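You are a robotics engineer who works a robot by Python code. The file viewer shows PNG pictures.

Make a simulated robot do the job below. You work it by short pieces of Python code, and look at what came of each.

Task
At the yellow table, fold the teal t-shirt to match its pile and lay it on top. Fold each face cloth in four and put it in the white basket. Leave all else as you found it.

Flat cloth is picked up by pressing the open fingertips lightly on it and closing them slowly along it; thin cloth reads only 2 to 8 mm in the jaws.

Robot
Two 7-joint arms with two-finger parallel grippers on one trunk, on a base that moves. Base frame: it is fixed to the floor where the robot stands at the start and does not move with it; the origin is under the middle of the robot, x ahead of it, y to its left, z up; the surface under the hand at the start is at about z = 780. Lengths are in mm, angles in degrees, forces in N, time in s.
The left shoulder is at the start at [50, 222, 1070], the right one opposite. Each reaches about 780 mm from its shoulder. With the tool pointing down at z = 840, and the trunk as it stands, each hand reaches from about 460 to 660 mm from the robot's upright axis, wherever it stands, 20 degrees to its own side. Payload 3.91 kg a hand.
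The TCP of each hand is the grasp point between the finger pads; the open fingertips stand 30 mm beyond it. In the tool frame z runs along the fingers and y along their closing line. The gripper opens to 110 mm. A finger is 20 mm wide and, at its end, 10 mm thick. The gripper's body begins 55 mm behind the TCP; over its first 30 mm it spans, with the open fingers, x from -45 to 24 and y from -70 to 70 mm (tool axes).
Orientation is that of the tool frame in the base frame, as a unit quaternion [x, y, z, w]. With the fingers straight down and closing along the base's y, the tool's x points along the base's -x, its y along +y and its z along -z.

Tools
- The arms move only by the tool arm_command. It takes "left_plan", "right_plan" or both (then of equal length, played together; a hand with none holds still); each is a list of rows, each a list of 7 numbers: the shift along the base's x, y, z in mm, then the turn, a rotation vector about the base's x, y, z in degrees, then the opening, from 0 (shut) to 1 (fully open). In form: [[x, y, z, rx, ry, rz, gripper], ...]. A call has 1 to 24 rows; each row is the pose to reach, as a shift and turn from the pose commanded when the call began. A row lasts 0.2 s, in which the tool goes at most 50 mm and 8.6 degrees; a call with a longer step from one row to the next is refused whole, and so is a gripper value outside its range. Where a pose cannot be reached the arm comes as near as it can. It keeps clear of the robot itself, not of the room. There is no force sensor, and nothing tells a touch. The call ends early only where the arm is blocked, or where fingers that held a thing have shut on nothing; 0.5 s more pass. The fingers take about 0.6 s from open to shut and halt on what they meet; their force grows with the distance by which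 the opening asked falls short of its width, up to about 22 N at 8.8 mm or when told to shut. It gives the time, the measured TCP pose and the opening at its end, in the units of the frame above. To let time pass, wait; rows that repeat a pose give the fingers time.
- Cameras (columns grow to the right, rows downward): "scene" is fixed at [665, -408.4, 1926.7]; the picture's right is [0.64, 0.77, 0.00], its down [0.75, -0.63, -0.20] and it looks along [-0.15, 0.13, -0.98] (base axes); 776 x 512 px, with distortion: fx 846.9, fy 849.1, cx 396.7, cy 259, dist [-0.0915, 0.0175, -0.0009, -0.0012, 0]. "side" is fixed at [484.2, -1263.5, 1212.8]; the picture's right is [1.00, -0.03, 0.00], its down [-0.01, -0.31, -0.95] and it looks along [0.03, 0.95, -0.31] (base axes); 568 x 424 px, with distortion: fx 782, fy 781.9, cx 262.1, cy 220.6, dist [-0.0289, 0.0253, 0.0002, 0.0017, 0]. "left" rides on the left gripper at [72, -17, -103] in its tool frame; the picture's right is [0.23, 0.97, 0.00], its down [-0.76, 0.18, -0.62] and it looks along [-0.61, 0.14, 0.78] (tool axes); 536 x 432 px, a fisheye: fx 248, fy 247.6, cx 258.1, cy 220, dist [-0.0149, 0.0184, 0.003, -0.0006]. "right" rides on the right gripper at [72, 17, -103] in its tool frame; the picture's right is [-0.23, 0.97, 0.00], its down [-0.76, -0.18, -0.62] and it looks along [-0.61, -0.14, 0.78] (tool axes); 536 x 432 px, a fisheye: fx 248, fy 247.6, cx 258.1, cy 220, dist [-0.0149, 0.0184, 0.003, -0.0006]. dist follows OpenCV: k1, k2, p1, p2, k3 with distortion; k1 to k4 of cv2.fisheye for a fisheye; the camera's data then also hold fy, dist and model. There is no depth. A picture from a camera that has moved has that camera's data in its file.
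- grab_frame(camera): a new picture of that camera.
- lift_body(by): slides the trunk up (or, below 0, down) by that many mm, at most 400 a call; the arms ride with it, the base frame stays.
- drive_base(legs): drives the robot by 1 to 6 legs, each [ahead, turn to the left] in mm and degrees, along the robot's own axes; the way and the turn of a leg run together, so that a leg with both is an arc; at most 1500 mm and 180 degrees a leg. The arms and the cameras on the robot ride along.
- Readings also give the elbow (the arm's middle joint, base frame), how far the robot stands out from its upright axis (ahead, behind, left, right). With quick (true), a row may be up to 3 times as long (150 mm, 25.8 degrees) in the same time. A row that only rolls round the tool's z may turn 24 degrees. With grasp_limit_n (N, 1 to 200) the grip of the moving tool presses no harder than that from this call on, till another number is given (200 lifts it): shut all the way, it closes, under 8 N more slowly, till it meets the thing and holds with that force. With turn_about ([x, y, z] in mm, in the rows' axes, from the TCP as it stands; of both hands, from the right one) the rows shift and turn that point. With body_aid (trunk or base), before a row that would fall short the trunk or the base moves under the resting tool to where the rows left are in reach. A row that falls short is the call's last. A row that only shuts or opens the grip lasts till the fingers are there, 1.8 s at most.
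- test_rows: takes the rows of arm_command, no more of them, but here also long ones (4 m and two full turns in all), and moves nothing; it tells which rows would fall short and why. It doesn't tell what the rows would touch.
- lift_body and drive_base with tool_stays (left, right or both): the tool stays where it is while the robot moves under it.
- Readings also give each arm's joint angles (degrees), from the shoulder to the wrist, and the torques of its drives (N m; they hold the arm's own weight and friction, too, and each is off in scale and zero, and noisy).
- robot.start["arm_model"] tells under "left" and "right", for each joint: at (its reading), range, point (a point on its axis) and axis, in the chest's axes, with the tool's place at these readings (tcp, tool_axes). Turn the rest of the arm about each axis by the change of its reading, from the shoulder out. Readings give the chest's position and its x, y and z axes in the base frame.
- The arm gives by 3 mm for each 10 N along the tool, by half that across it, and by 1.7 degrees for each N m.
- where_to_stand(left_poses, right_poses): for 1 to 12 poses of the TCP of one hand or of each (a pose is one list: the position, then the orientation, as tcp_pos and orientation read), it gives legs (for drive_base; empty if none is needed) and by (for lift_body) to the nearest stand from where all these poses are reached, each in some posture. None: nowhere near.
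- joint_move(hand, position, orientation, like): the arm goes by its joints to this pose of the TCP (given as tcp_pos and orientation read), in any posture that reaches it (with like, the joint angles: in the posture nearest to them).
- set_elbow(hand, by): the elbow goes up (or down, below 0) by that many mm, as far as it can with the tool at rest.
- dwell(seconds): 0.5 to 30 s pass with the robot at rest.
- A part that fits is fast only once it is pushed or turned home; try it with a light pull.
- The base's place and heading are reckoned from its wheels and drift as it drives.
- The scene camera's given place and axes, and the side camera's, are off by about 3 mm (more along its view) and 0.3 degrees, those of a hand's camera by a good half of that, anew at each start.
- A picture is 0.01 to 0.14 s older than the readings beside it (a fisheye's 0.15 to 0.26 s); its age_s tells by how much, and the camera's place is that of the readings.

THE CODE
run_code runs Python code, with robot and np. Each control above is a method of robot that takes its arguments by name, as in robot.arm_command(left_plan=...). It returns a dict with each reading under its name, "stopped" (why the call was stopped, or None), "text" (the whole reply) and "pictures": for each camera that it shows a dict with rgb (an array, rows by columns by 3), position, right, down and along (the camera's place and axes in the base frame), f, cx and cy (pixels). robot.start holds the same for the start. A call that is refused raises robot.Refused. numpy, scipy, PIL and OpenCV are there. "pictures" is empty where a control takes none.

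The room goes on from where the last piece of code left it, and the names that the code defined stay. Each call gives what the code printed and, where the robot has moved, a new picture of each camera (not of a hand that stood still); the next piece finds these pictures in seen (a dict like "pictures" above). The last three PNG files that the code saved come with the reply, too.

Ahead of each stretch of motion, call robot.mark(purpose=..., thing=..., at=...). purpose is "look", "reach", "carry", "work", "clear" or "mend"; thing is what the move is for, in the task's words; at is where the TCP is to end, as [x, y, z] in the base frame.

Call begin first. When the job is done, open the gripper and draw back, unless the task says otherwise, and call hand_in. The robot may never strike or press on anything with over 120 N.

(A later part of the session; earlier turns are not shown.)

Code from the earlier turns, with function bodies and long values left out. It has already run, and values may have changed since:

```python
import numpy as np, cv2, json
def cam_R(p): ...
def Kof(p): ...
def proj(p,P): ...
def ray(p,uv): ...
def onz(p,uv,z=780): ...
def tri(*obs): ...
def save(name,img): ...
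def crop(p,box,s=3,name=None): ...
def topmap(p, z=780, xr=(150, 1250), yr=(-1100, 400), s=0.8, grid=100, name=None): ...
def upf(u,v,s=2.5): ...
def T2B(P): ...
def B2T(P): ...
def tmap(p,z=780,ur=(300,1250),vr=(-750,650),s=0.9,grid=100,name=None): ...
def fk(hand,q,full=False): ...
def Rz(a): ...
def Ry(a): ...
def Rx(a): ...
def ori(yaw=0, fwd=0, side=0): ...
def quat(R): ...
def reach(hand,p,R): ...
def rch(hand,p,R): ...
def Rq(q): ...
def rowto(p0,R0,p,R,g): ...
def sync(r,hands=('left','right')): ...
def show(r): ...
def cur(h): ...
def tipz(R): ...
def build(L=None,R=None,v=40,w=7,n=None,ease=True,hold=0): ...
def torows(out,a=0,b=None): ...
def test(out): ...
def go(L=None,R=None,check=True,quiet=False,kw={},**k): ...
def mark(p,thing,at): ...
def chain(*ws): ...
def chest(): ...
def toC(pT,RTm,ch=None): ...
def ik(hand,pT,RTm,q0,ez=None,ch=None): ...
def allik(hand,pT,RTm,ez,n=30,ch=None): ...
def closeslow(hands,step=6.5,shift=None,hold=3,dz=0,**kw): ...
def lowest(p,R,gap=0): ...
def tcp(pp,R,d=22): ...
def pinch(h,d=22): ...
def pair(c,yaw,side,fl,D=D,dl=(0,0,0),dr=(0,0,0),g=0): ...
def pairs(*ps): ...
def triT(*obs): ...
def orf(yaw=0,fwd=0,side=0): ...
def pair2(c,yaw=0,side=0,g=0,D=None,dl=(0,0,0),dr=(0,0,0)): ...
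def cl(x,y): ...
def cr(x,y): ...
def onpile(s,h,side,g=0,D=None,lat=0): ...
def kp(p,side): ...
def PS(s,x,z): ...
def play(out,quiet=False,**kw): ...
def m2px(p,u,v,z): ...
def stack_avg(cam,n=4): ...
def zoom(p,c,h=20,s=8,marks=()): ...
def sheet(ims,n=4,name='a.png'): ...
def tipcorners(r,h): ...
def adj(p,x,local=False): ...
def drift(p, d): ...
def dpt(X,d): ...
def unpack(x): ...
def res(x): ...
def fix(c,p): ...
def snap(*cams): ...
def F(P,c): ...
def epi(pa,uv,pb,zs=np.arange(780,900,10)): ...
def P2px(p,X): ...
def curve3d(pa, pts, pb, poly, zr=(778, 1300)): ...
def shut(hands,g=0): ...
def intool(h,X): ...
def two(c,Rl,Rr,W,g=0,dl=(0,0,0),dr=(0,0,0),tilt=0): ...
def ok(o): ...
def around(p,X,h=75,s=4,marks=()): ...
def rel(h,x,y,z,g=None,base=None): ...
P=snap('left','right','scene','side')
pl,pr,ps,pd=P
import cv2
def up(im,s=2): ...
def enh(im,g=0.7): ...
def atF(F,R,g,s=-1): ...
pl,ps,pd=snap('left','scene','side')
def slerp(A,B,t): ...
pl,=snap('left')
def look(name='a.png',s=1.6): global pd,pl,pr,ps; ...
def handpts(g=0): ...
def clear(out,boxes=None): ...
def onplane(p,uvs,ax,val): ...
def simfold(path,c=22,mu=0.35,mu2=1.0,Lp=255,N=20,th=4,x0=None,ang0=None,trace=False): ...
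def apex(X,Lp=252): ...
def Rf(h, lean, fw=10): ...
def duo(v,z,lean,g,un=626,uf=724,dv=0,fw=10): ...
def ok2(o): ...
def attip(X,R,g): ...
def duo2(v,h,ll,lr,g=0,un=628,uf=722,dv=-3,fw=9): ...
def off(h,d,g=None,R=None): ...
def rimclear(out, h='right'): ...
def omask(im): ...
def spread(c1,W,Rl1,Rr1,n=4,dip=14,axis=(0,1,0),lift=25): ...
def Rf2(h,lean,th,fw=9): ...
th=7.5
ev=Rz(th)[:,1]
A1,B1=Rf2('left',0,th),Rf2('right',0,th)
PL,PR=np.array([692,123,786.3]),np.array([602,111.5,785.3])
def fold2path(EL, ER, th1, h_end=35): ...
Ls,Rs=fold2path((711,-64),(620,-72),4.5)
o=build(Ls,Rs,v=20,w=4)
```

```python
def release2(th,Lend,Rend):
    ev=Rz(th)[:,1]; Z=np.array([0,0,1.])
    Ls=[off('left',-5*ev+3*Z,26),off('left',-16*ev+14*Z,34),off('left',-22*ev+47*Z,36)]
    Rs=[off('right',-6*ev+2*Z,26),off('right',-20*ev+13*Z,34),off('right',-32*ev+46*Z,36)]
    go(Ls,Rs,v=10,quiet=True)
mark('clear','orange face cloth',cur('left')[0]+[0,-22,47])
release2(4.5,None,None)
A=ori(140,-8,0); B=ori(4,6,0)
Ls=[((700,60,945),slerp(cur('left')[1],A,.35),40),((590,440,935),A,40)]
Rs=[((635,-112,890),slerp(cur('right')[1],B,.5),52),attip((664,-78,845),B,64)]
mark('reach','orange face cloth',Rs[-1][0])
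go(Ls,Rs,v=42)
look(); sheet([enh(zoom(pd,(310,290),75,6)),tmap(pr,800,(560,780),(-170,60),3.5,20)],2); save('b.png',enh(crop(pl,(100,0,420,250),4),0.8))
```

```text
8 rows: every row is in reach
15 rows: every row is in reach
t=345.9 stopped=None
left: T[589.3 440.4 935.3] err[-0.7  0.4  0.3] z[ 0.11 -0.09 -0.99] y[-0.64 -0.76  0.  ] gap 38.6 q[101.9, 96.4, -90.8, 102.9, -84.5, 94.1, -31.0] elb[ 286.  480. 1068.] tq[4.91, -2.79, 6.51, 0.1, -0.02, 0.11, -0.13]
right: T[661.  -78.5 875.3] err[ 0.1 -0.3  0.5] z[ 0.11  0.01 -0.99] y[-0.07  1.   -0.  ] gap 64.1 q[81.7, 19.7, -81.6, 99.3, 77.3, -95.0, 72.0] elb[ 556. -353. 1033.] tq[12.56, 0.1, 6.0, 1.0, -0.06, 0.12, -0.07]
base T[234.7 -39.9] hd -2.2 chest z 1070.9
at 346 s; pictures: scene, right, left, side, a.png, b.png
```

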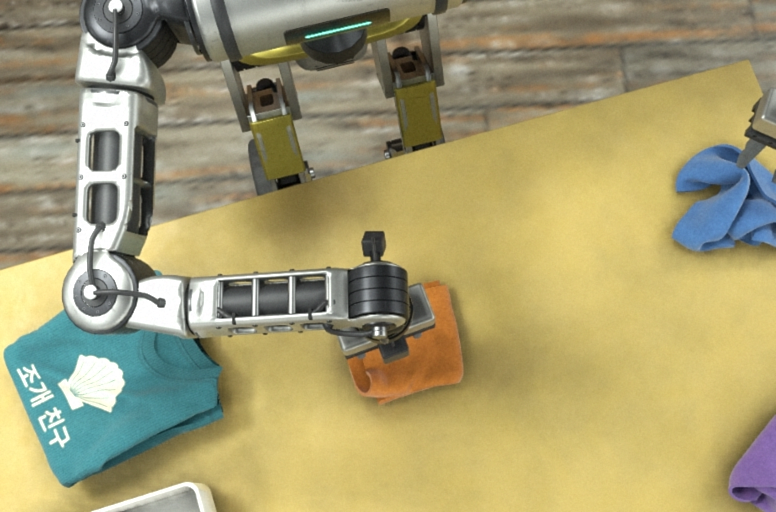

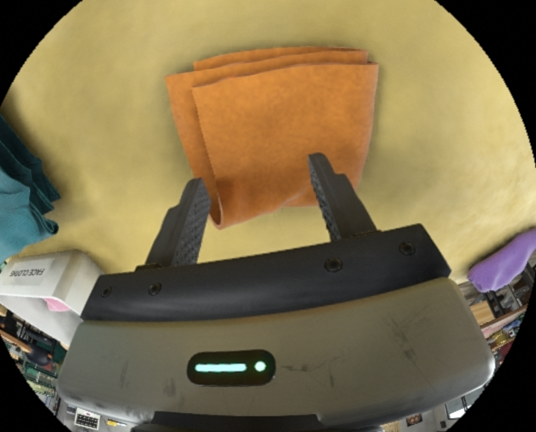

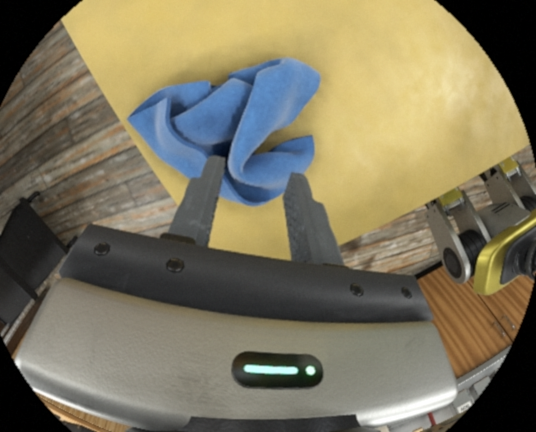

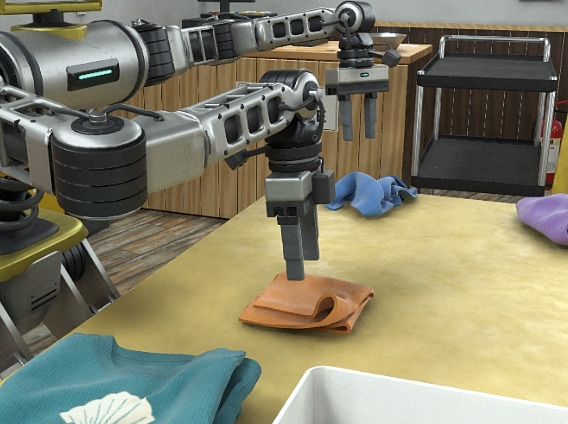

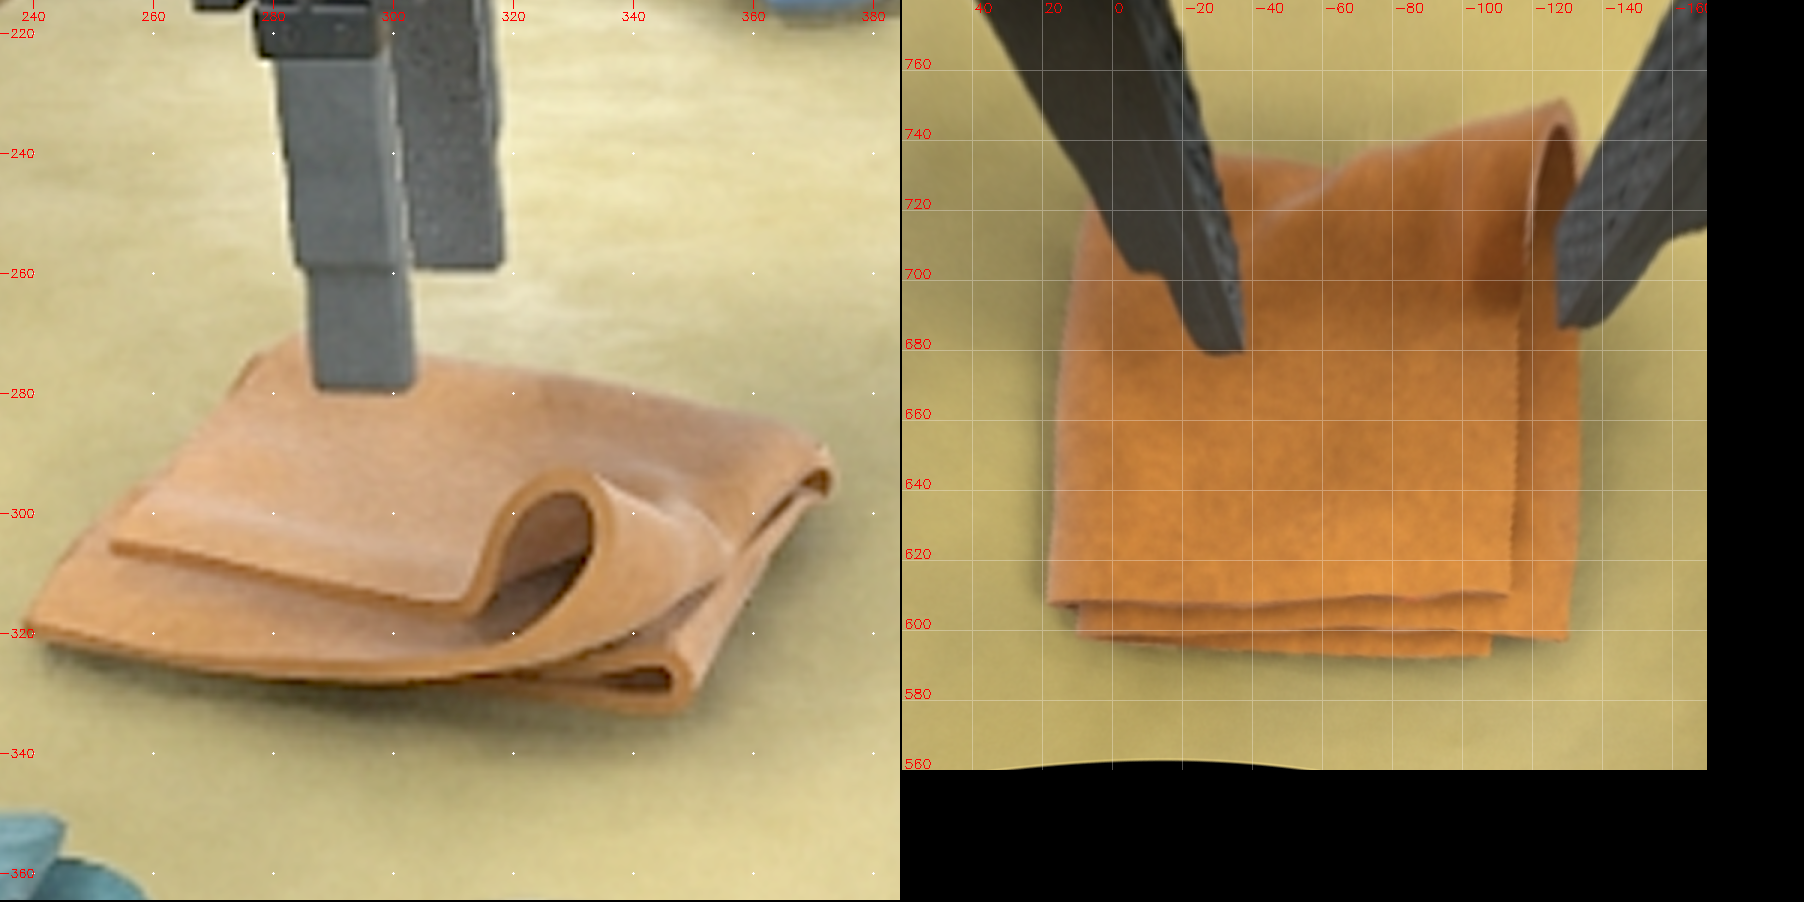

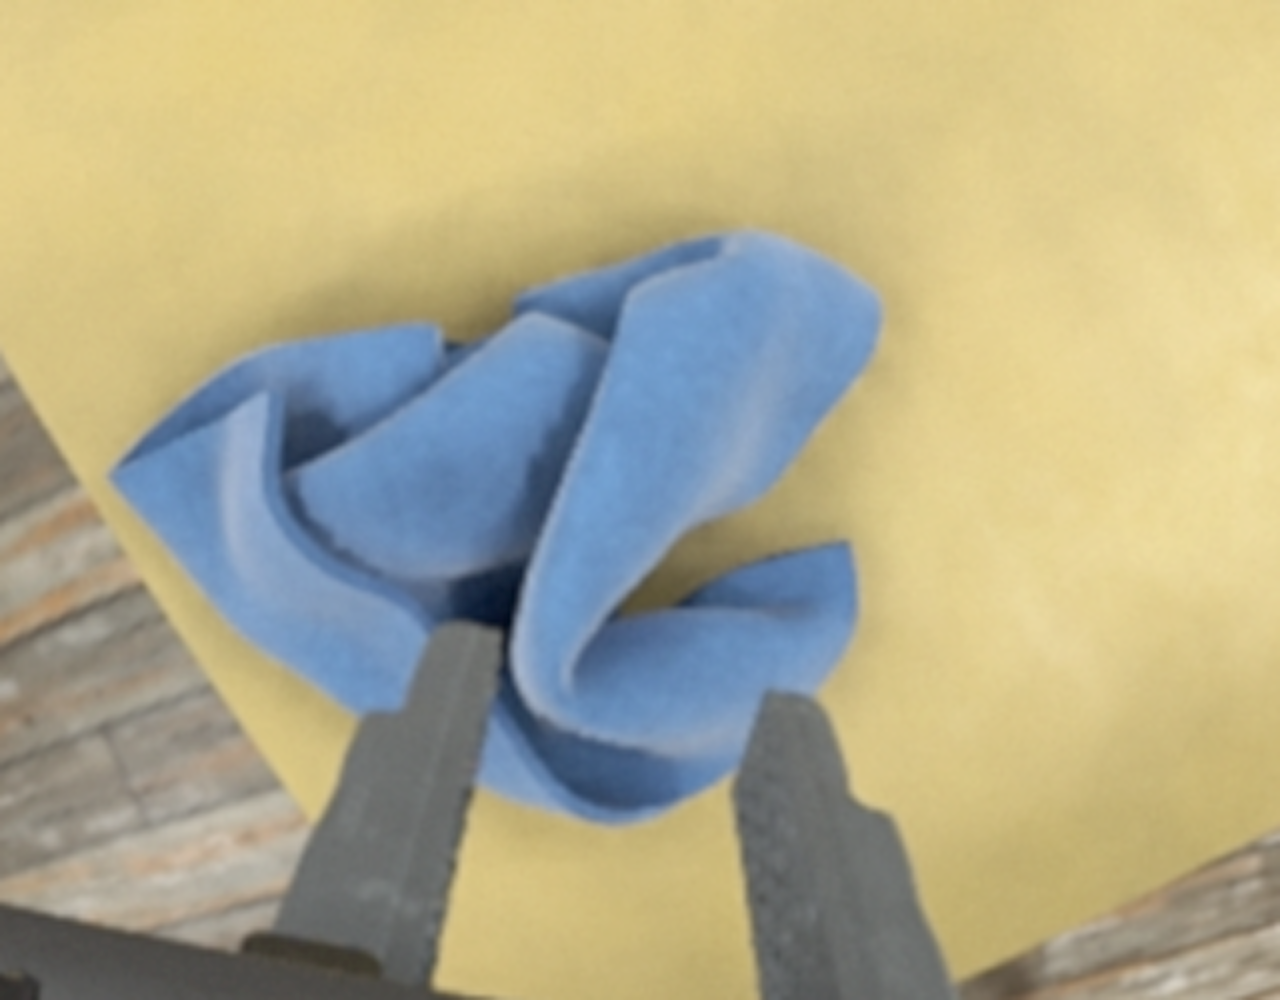

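```python
plB=pl
B=ori(2,4,0)
go(R=[attip((662,-72,815),B,64),attip((662,-71,791),B,64)],v=14,quiet=True)
closeslow(['right'],hold=0)
mark('carry','orange face cloth',(662,-61,866))
go(R=[off('right',(0,10,45),0)],v=14)
look(); save('a.png',enh(zoom(pd,(305,280),75,6)))
```

```text
6 rows: every row is in reach
t=350.4 stopped=None
left: T[589.2 439.9 935.1] err[-0.8 -0.1  0.1] z[ 0.11 -0.09 -0.99] y[-0.64 -0.77 -0.  ] gap 38.6 q[101.9, 96.4, -90.9, 103.0, -84.6, 94.1, -30.7] elb[ 287.  481. 1068.] tq[5.59, -3.03, 6.99, -0.11, 0.13, 0.18, -0.18]
right: T[660.  -71.  823.3] err[0.1 0.1 2.4] z[ 0.07  0.01 -1.  ] y[-0.03  1.    0.  ] gap 16.8 q[76.3, 18.1, -84.4, 95.9, 73.1, -91.1, 73.1] elb[ 552. -345. 1004.] tq[10.87, -0.3, 4.15, 0.85, -0.01, 0.26, -0.12]
base T[234.7 -39.9] hd -2.2 chest z 1070.9
5 rows: every row is in reach
t=351.8 stopped=None
left: T[589.5 440.  934.8] err[-0.5  0.  -0.2] z[ 0.11 -0.09 -0.99] y[-0.64 -0.77  0.  ] gap 38.6 q[101.8, 96.4, -90.9, 103.0, -84.6, 94.0, -30.7] elb[ 287.  481. 1068.] tq[5.66, -2.86, 6.81, 0.26, 0.15, 0.32, -0.15]
right: T[659.7 -61.2 866.1] err[-0.2 -0.1  0.2] z[ 0.07 -0.   -1.  ] y[-0.04  1.   -0.  ] gap 16.5 q[80.9, 16.0, -82.1, 95.5, 77.8, -95.3, 74.0] elb[ 560. -335. 1028.] tq[13.57, -0.57, 6.14, 0.85, 0.01, -0.02, -0.18]
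base T[234.7 -39.9] hd -2.2 chest z 1071.2
at 352 s; pictures: scene, right, side, a.png
```

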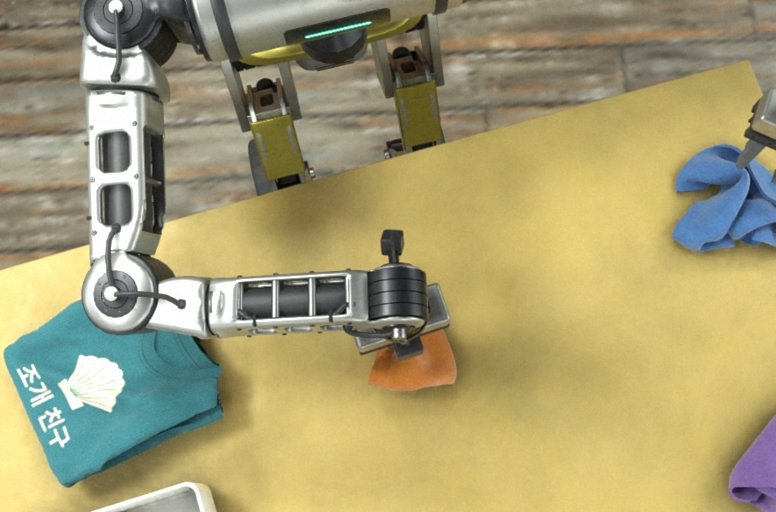

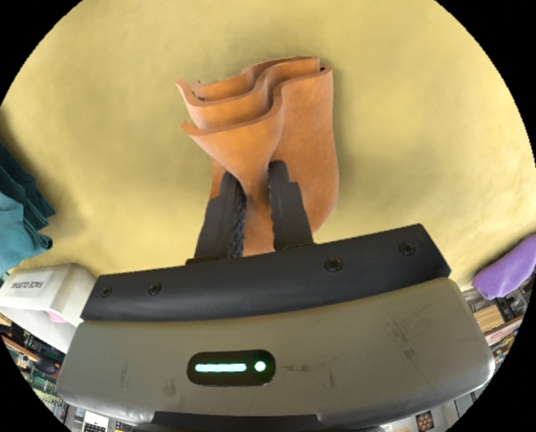

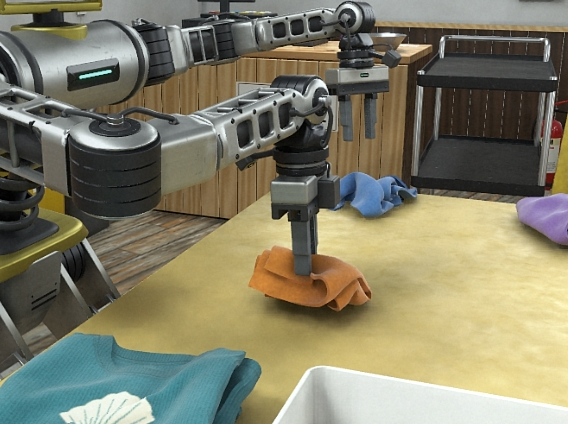

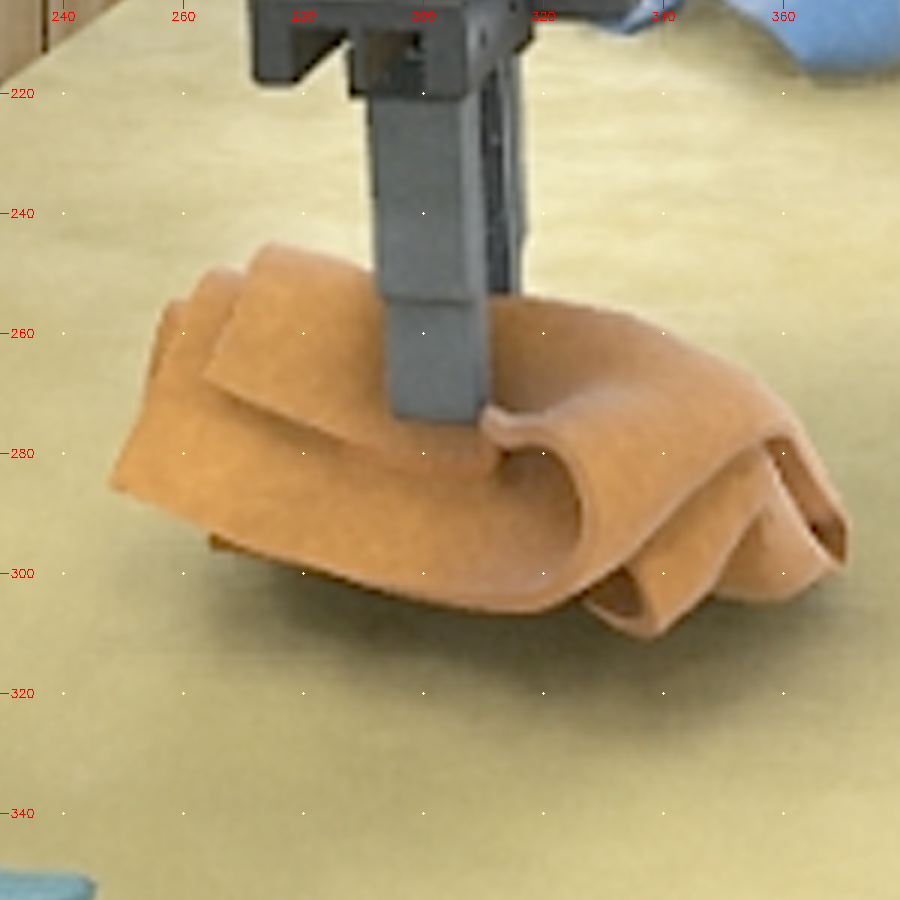

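```python
def Rb(tilt,lean=-6,yaw=-89): return Rx(lean)@Ry(-tilt)@ori(yaw,0,0)
print(Rb(30).round(2))
B=Rb(28)
Rs=[attip((690,-150,935),Ry(-8)@ori(-18,0,0),0),attip((790,-335,972),Ry(-20)@ori(-55,0,0),0),attip((880,-510,935),B,0)]
R2=[attip((890,-522,870),B,0),attip((880,-524,838),B,0)]
o=build(R=Rs+R2); print(ok2(o),rimclear(o))
o=build(R=Rs); print(clear(o))
mark('carry','orange face cloth',Rs[-1][0])
go(R=Rs,v=38)
look(); save('a.png',cv2.resize(pr['rgb'],None,fx=2,fy=2,interpolation=cv2.INTER_CUBIC)); save('b.png',tmap(pr,805,(740,1060),(-660,-320),2.4,50))
```

```text
[[-0.02  0.87  0.5 ]
 [ 0.99  0.07 -0.09]
 [-0.11  0.5  -0.86]]
(True, '19 rows: every row is in reach') 5
{'right': {'tipz': 853, 'bodyz': 937, 'pile': 108, 'basket': 57}}
16 rows: every row is in reach
t=355.5 stopped=None
left: T[589.5 440.  934.9] err[-0.5  0.  -0.1] z[ 0.11 -0.09 -0.99] y[-0.64 -0.77  0.  ] gap 38.6 q[101.8, 96.4, -90.9, 103.0, -84.6, 93.9, -30.8] elb[ 286.  480. 1069.] tq[5.38, -3.59, 6.92, 0.06, 0.1, 0.16, -0.16]
right: T[ 865.8 -507.5  961.3] err[-0.1 -0.2 -0. ] z[ 0.47 -0.09 -0.88] y[0.88 0.07 0.47] gap 14.8 q[87.0, 43.7, -67.2, 46.2, 69.1, -74.9, 85.5] elb[ 495. -462. 1068.] tq[15.06, 0.53, 4.04, 1.76, -0.09, 0.51, 0.1]
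base T[234.7 -39.9] hd -2.2 chest z 1071.7
at 356 s; pictures: scene, right, side, a.png, b.png
```

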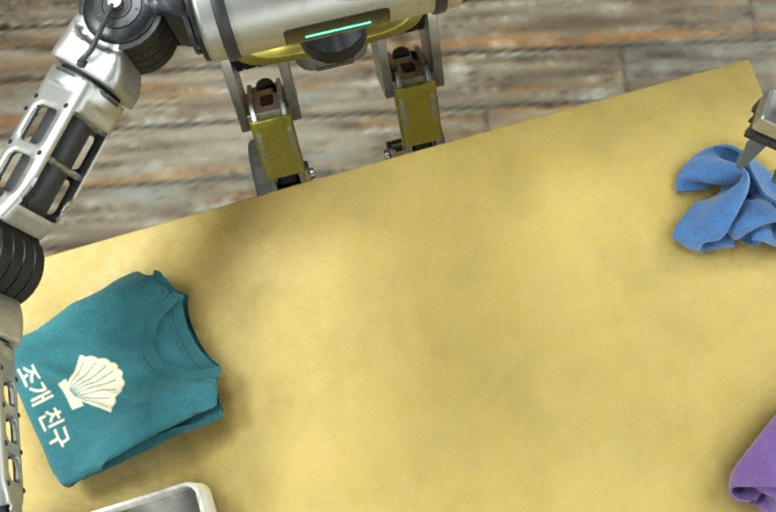

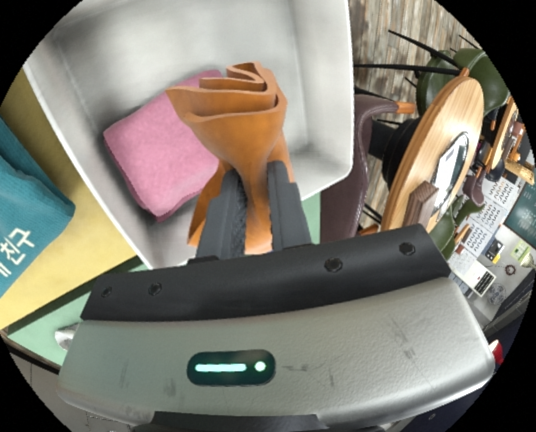

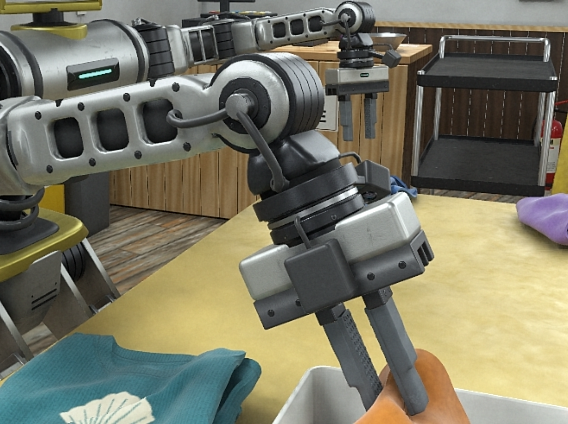

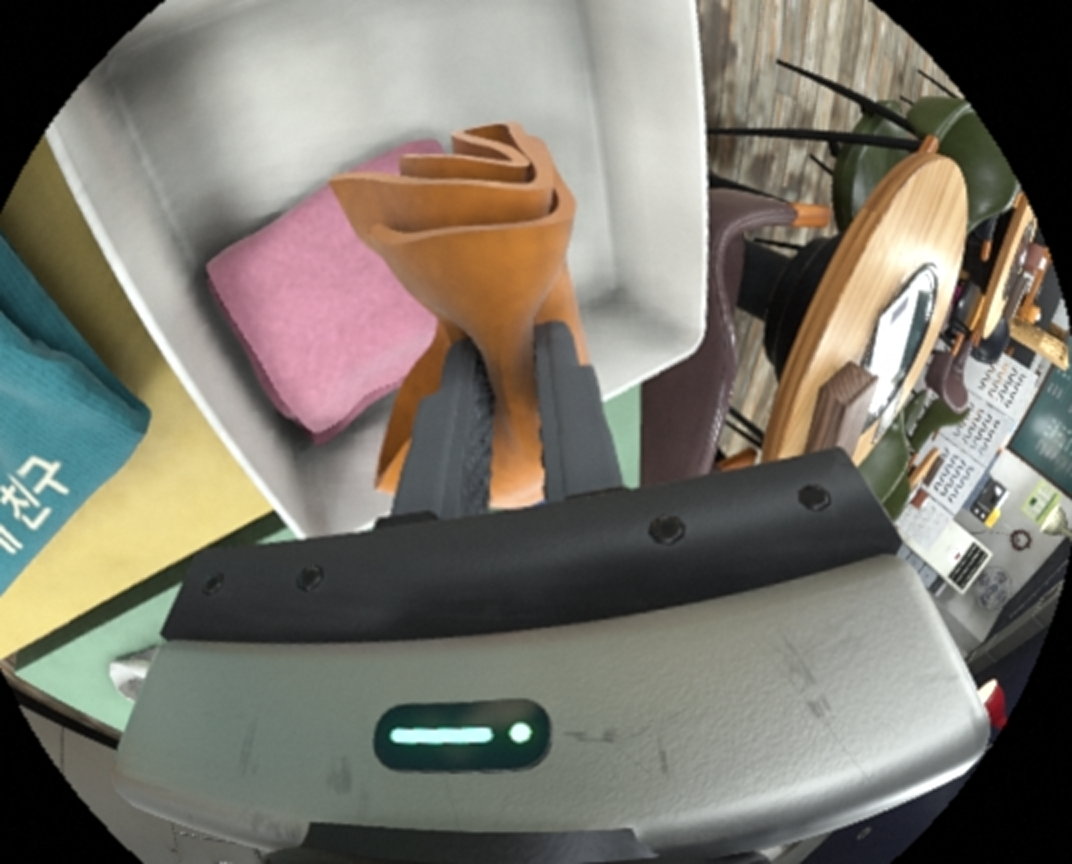

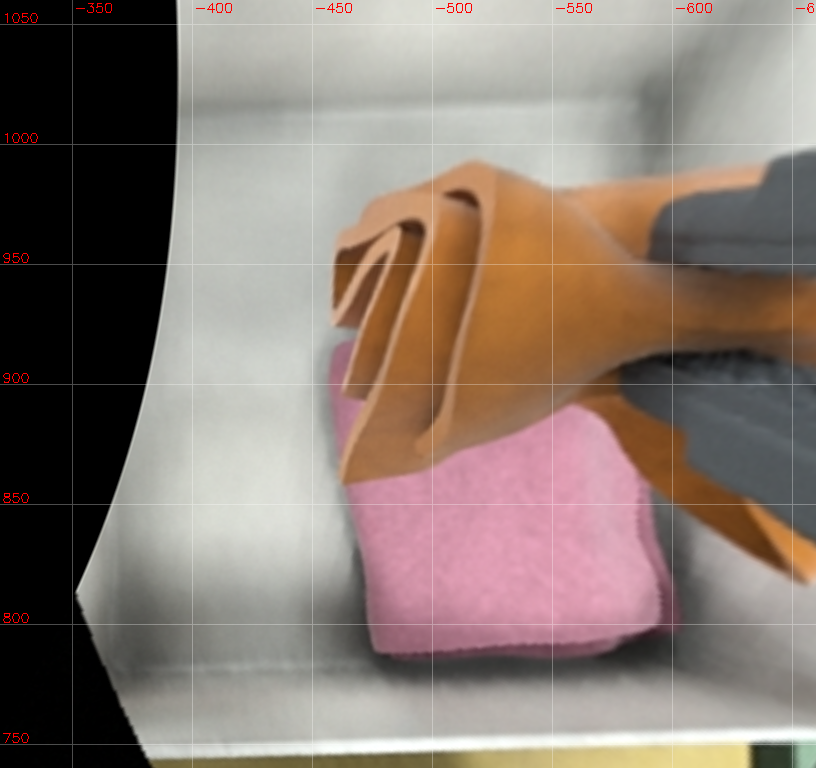

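```python
B1,B2,B3=Rb(28,-8),Rb(21,-9),Rb(17,-9)
Rs=[attip((903,-517,872),B1,0),attip((872,-518,848),B2,0),attip((867,-518,824),B3,0)]
R2=[attip((862,-518,825),B3,30),attip((854,-518,828),B3,56),attip((856,-518,845),B3,60)]
o=build(R=Rs+R2,v=10); print(ok2(o),rimclear(o))
assert ok2(o)[0] and rimclear(o)>=5
go(R=Rs,v=14)
look(); save('a.png',cv2.resize(pr['rgb'],None,fx=2,fy=2,interpolation=cv2.INTER_CUBIC))
```

```text
(True, '18 rows: every row is in reach') 8
11 rows: every row is in reach
t=358.6 stopped=None
left: T[589.2 440.2 934.8] err[-0.8  0.2 -0.2] z[ 0.11 -0.09 -0.99] y[-0.64 -0.77  0.  ] gap 38.6 q[103.0, 96.3, -91.7, 103.0, -84.6, 94.3, -30.7] elb[ 287.  481. 1067.] tq[5.32, -3.5, 6.76, 0.36, 0.06, 0.21, -0.17]
right: T[ 858.  -513.2  854.3] err[-0.2  0.3  2. ] z[ 0.29 -0.15 -0.94] y[0.96 0.07 0.29] gap 14.5 q[81.1, 35.6, -72.0, 31.2, 69.0, -72.2, 80.8] elb[ 520. -428. 1037.] tq[14.01, 1.48, 2.35, 0.52, -0.15, 0.13, -0.11]
base T[234.7 -39.9] hd -2.2 chest z 1070.2
at 359 s; pictures: scene, right, side, a.png
```

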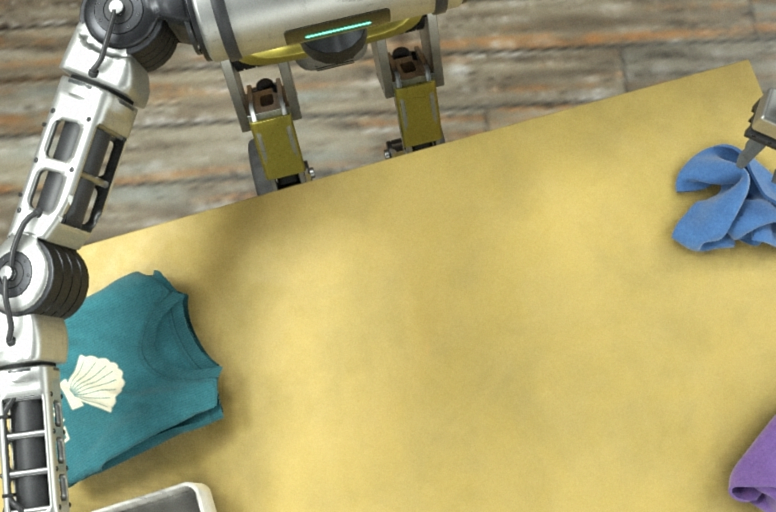

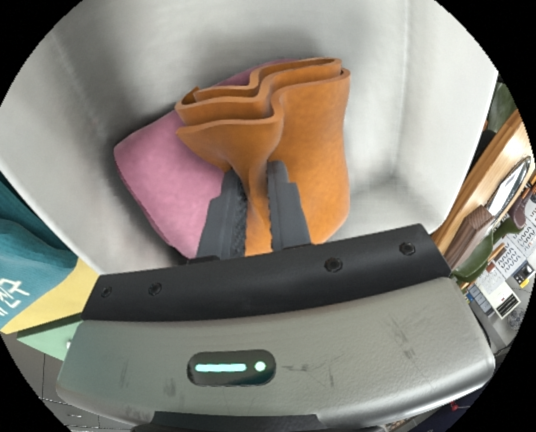

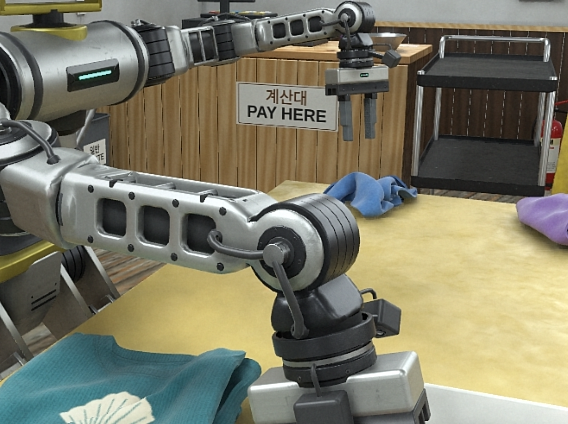

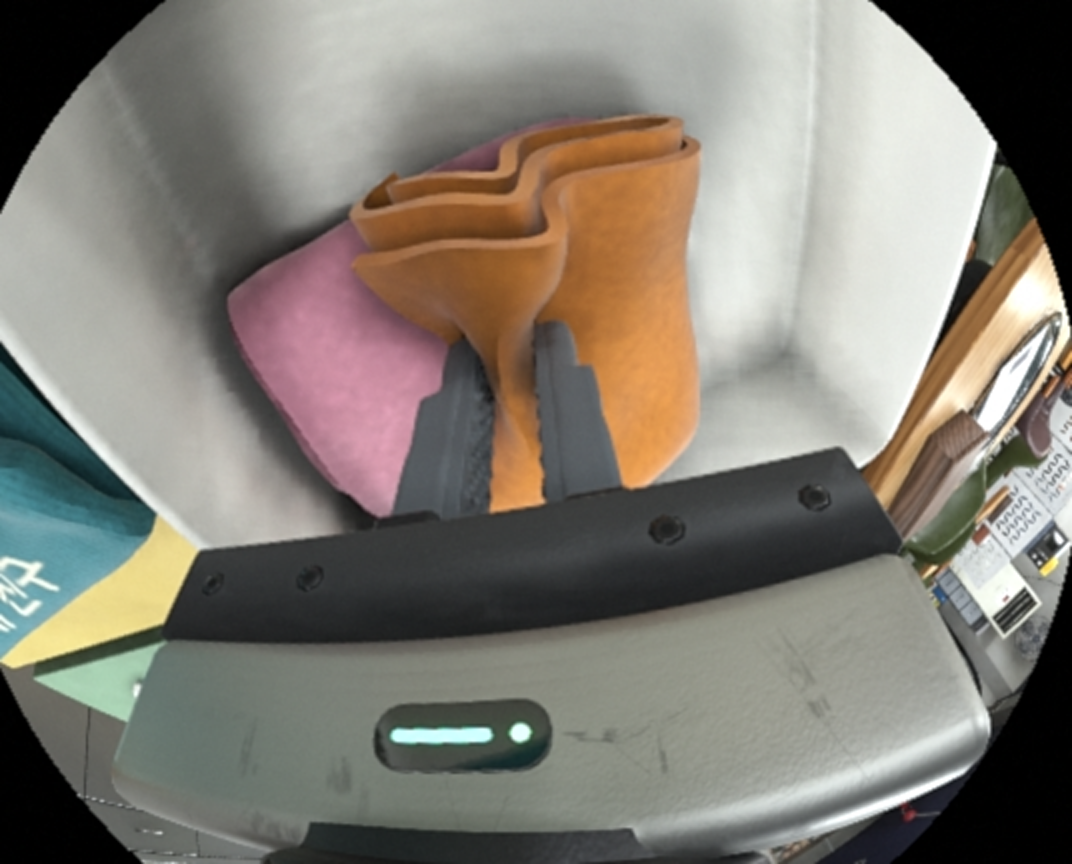

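```python
save('a.png',enh(zoom(pr,(235,130),80,7),0.65))
```

```text
at 359 s; pictures: a.png
```

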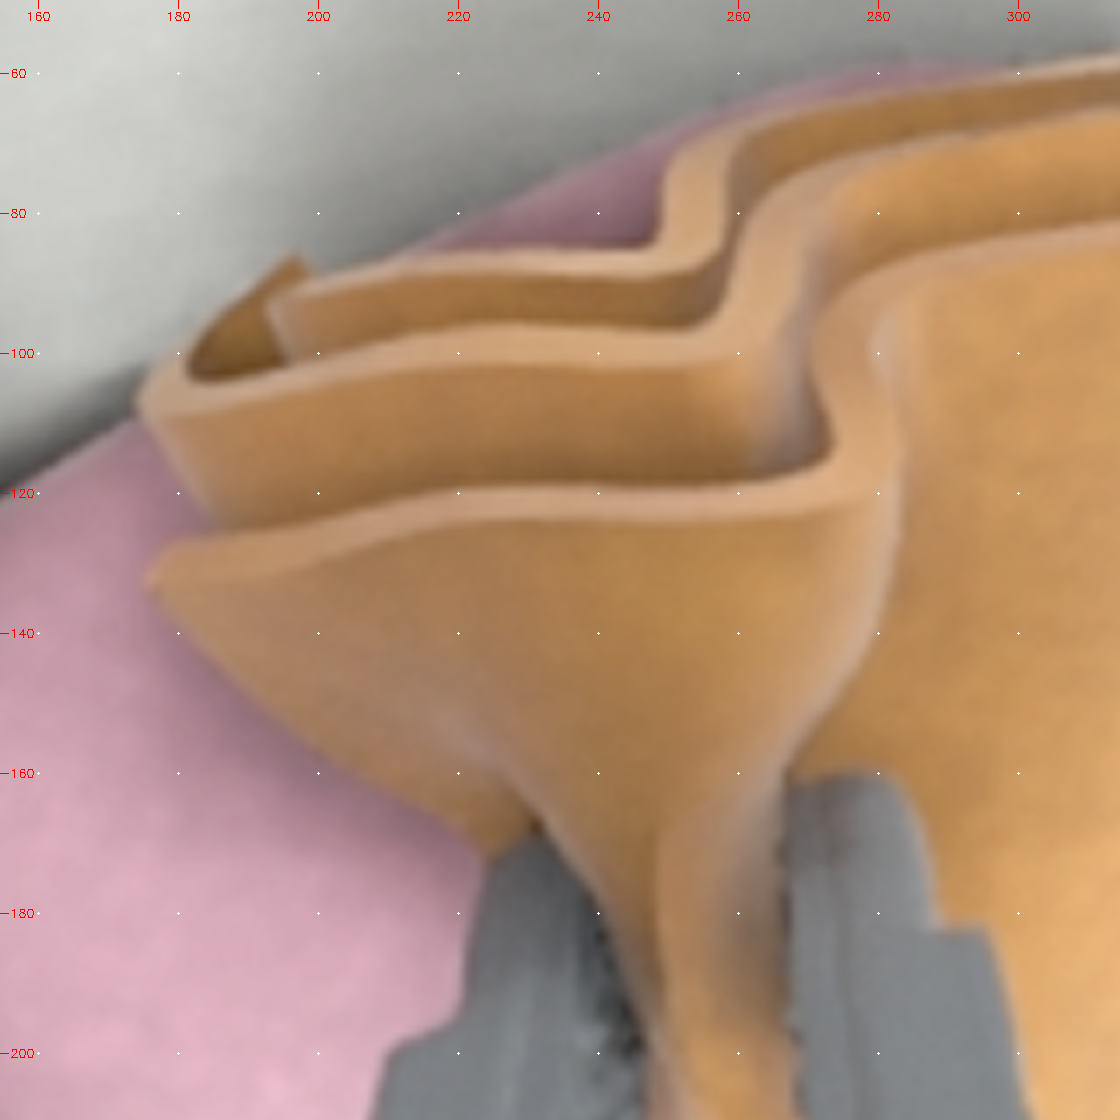

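```python
mark('clear','orange face cloth',(830,-470,990))
R2=[attip((862,-518,827),B3,30),attip((855,-518,830),B3,56),attip((856,-518,848),B3,60)]
go(R=R2,n=7,ease=False,quiet=True)
go(R=[attip((852,-505,895),B3,58),attip((835,-500,945),Rb(15,-5,-75),50)],v=30)
look(); save('a.png',cv2.resize(pr['rgb'],None,fx=2,fy=2,interpolation=cv2.INTER_CUBIC)); save('b.png',tmap(pr,820,(740,1060),(-660,-320),2.4,50))
```

```text
7 rows: every row is in reach
6 rows: every row is in reach
t=361.9 stopped=None
left: T[589.4 439.9 935. ] err[-0.6 -0.1  0. ] z[ 0.11 -0.09 -0.99] y[-0.64 -0.77  0.  ] gap 38.6 q[102.9, 96.4, -91.8, 103.0, -84.7, 94.2, -30.7] elb[ 287.  481. 1067.] tq[5.53, -2.91, 6.95, 0.21, 0.09, 0.2, -0.08]
right: T[ 826.6 -497.6  974.3] err[-0.6 -0.1  0.4] z[ 0.26 -0.09 -0.96] y[0.93 0.28 0.23] gap 49.6 q[92.3, 42.8, -71.9, 45.6, 72.4, -89.9, 72.9] elb[ 498. -458. 1086.] tq[15.05, -0.74, 4.02, 1.02, -0.08, 0.23, -0.03]
base T[234.7 -39.9] hd -2.2 chest z 1071.0
at 362 s; pictures: scene, right, side, a.png, b.png
```

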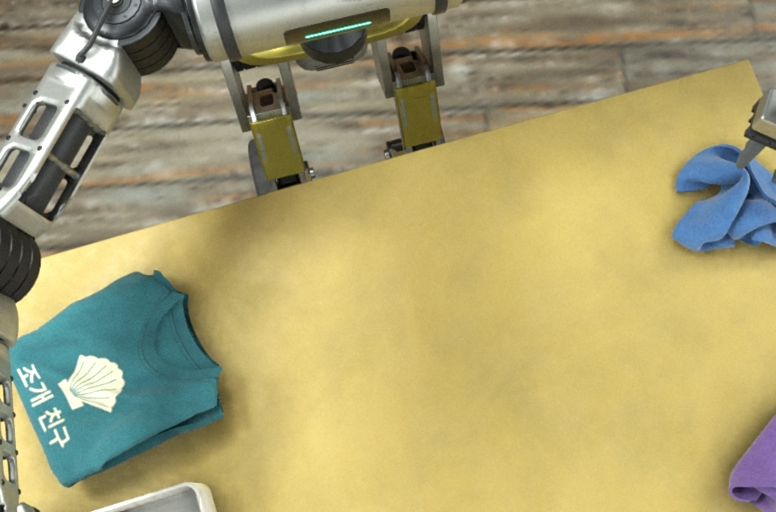

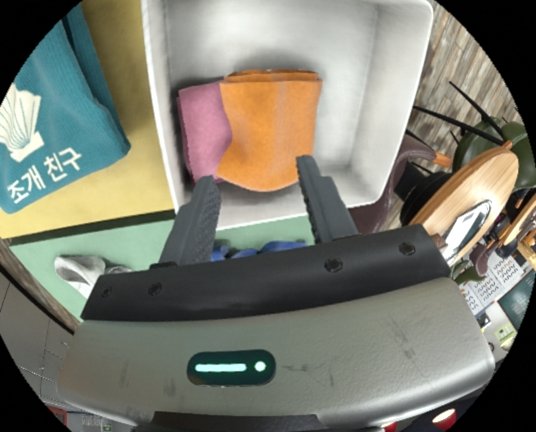

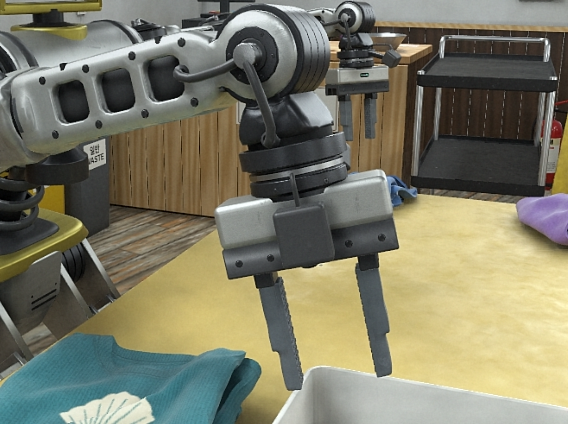

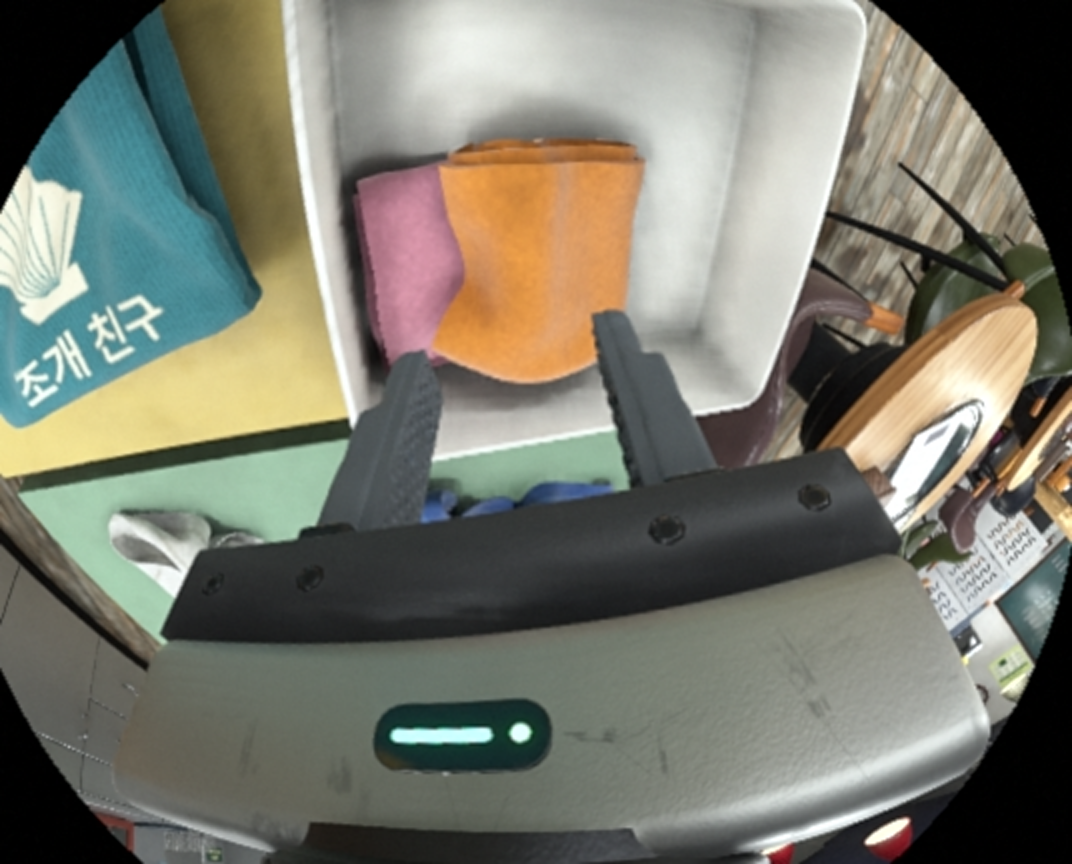

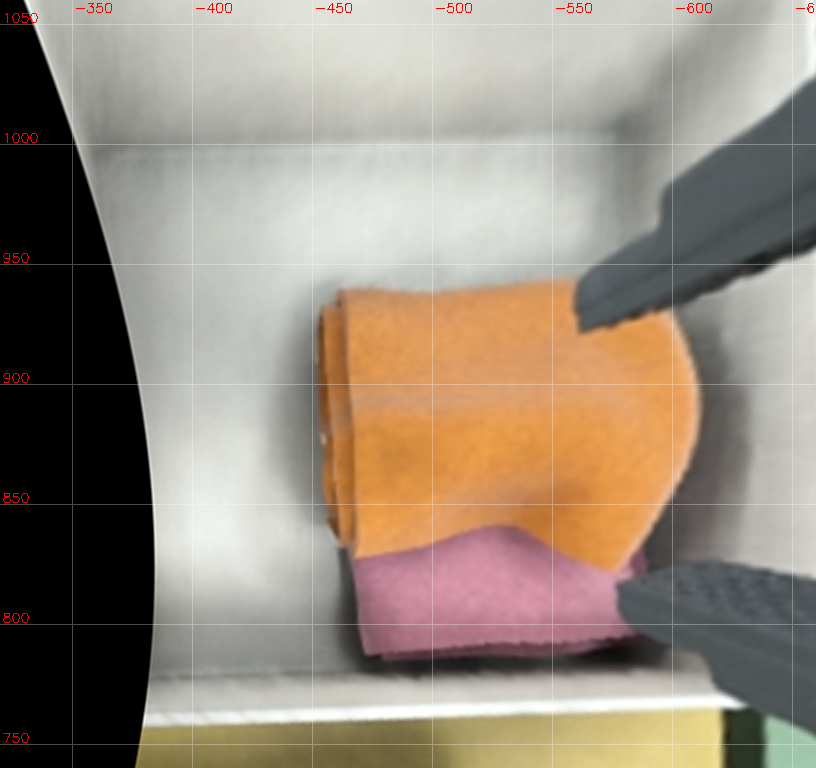

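```python
save('a.png',enh(zoom(pr,(265,130),75,8),0.8)); print(B2T(pr['position']))
```

```text
[ 797.65849858 -415.66022309 1067.7163705 ]
at 362 s; pictures: a.png
```

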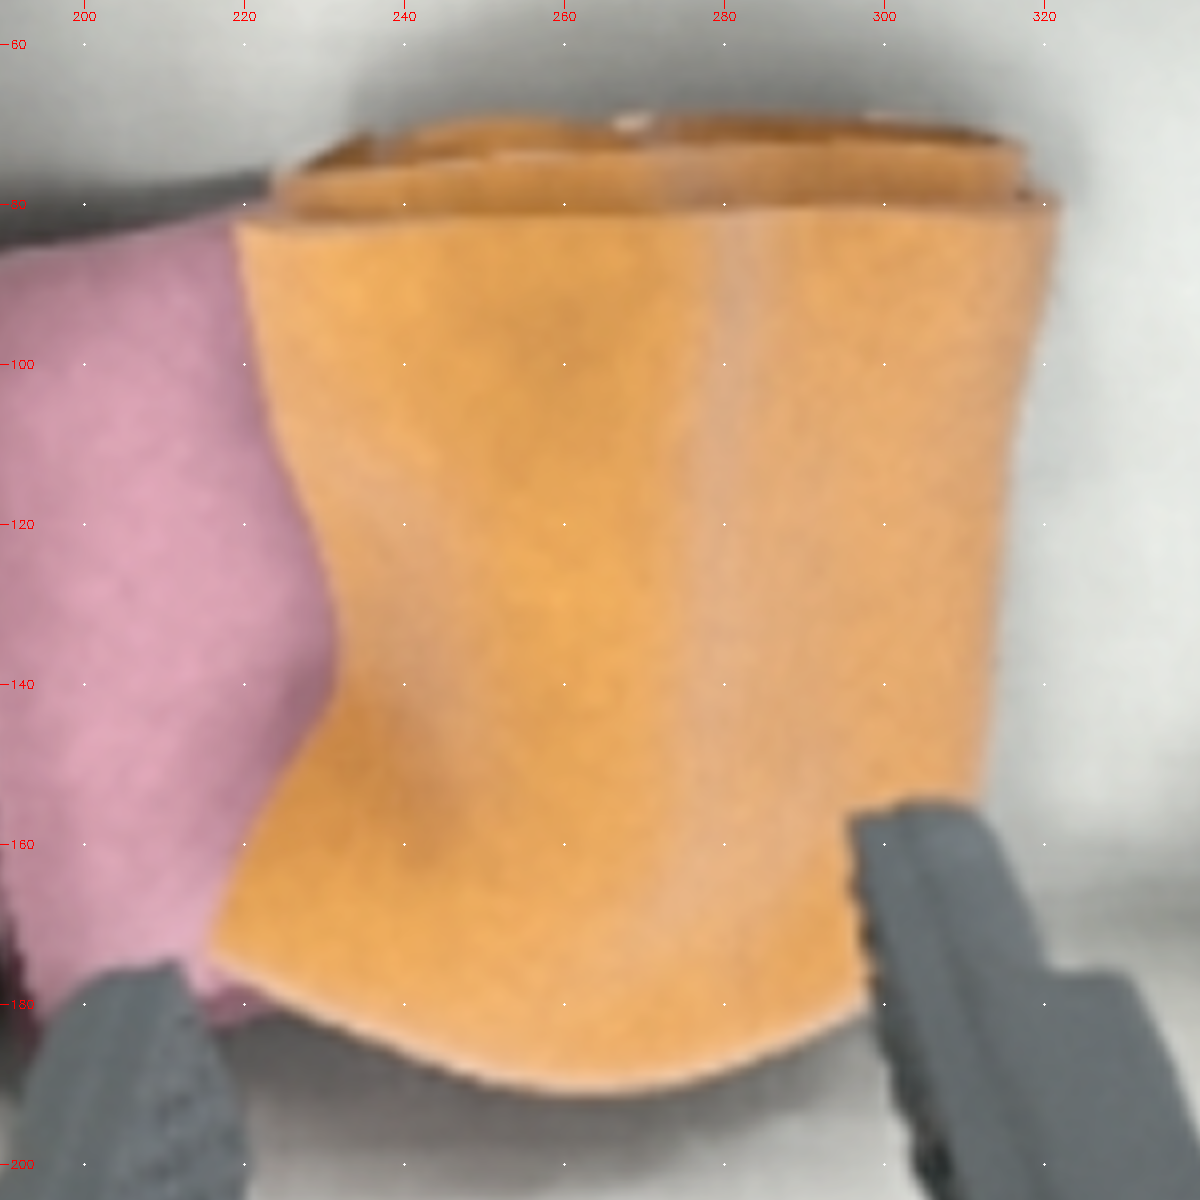

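```python
B=Rb(15,-12)
mark('mend','orange face cloth',(864,-520,856))
Rs=[attip((858,-516,880),B,72),attip((863,-520,827),B,72)]
R2=[attip((863,-520,823),B,46),attip((863,-520,821),B,26),attip((863,-520,820.5),B,13)]
o=build(R=Rs+R2,v=10); print(ok2(o),rimclear(o))
assert ok2(o)[0] and rimclear(o)>=5
go(R=Rs,v=22,quiet=True)
a=snap('right')[0]
out={'right':[(p,Rm,g/110) for p,Rm,g in [attip((863,-520,813+2+(g/2+10)*.26),B,g) for g in (64,56,48,40,32,24,16)]]+[(attip((863,-520,820),B,0)[0],B,0)]}
play(out)
go(R=[attip((870,-515,862),Rb(20,-12),0)],v=14)
look(); sheet([enh(zoom(a,(255,150),110,4),.8),enh(zoom(pr,(255,150),110,4),.8)],2)
```

```text
(True, '15 rows: every row is in reach') 6
8 rows: every row is in reach
t=365.9 stopped=None
left: T[589.4 440.2 934.7] err[-0.6  0.2 -0.3] z[ 0.11 -0.09 -0.99] y[-0.64 -0.77  0.  ] gap 38.6 q[102.9, 96.4, -91.8, 103.0, -84.7, 94.2, -30.7] elb[ 287.  481. 1067.] tq[5.45, -3.35, 7.01, 0.09, 0.11, 0.22, -0.15]
right: T[ 855.2 -514.2  849.5] err[-0.  -0.2  1.2] z[ 0.26 -0.2  -0.94] y[0.97 0.07 0.25] gap 17.4 q[80.5, 34.6, -72.1, 31.3, 65.1, -73.4, 82.5] elb[ 521. -424. 1035.] tq[13.62, 1.69, 2.57, 1.35, -0.09, -0.05, -0.05]
base T[234.7 -39.9] hd -2.2 chest z 1071.0
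5 rows: every row is in reach
t=367.2 stopped=None
left: T[589.4 439.9 934.9] err[-0.6 -0.1 -0.1] z[ 0.11 -0.09 -0.99] y[-0.64 -0.77  0.  ] gap 38.6 q[102.8, 96.4, -92.0, 103.0, -84.7, 93.9, -30.8] elb[ 286.  480. 1069.] tq[5.43, -3.04, 6.82, -0.02, 0.07, 0.19, -0.13]
right: T[ 859.3 -509.3  889.6] err[-0.5 -0.1  0. ] z[ 0.34 -0.19 -0.92] y[0.94 0.09 0.33] gap 17.1 q[83.1, 40.1, -73.9, 42.0, 66.5, -73.5, 87.1] elb[ 507. -447. 1049.] tq[16.25, 1.21, 4.17, 1.66, -0.17, 0.53, -0.04]
base T[234.7 -39.9] hd -2.2 chest z 1072.6
at 367 s; pictures: scene, right, side, a.png
```

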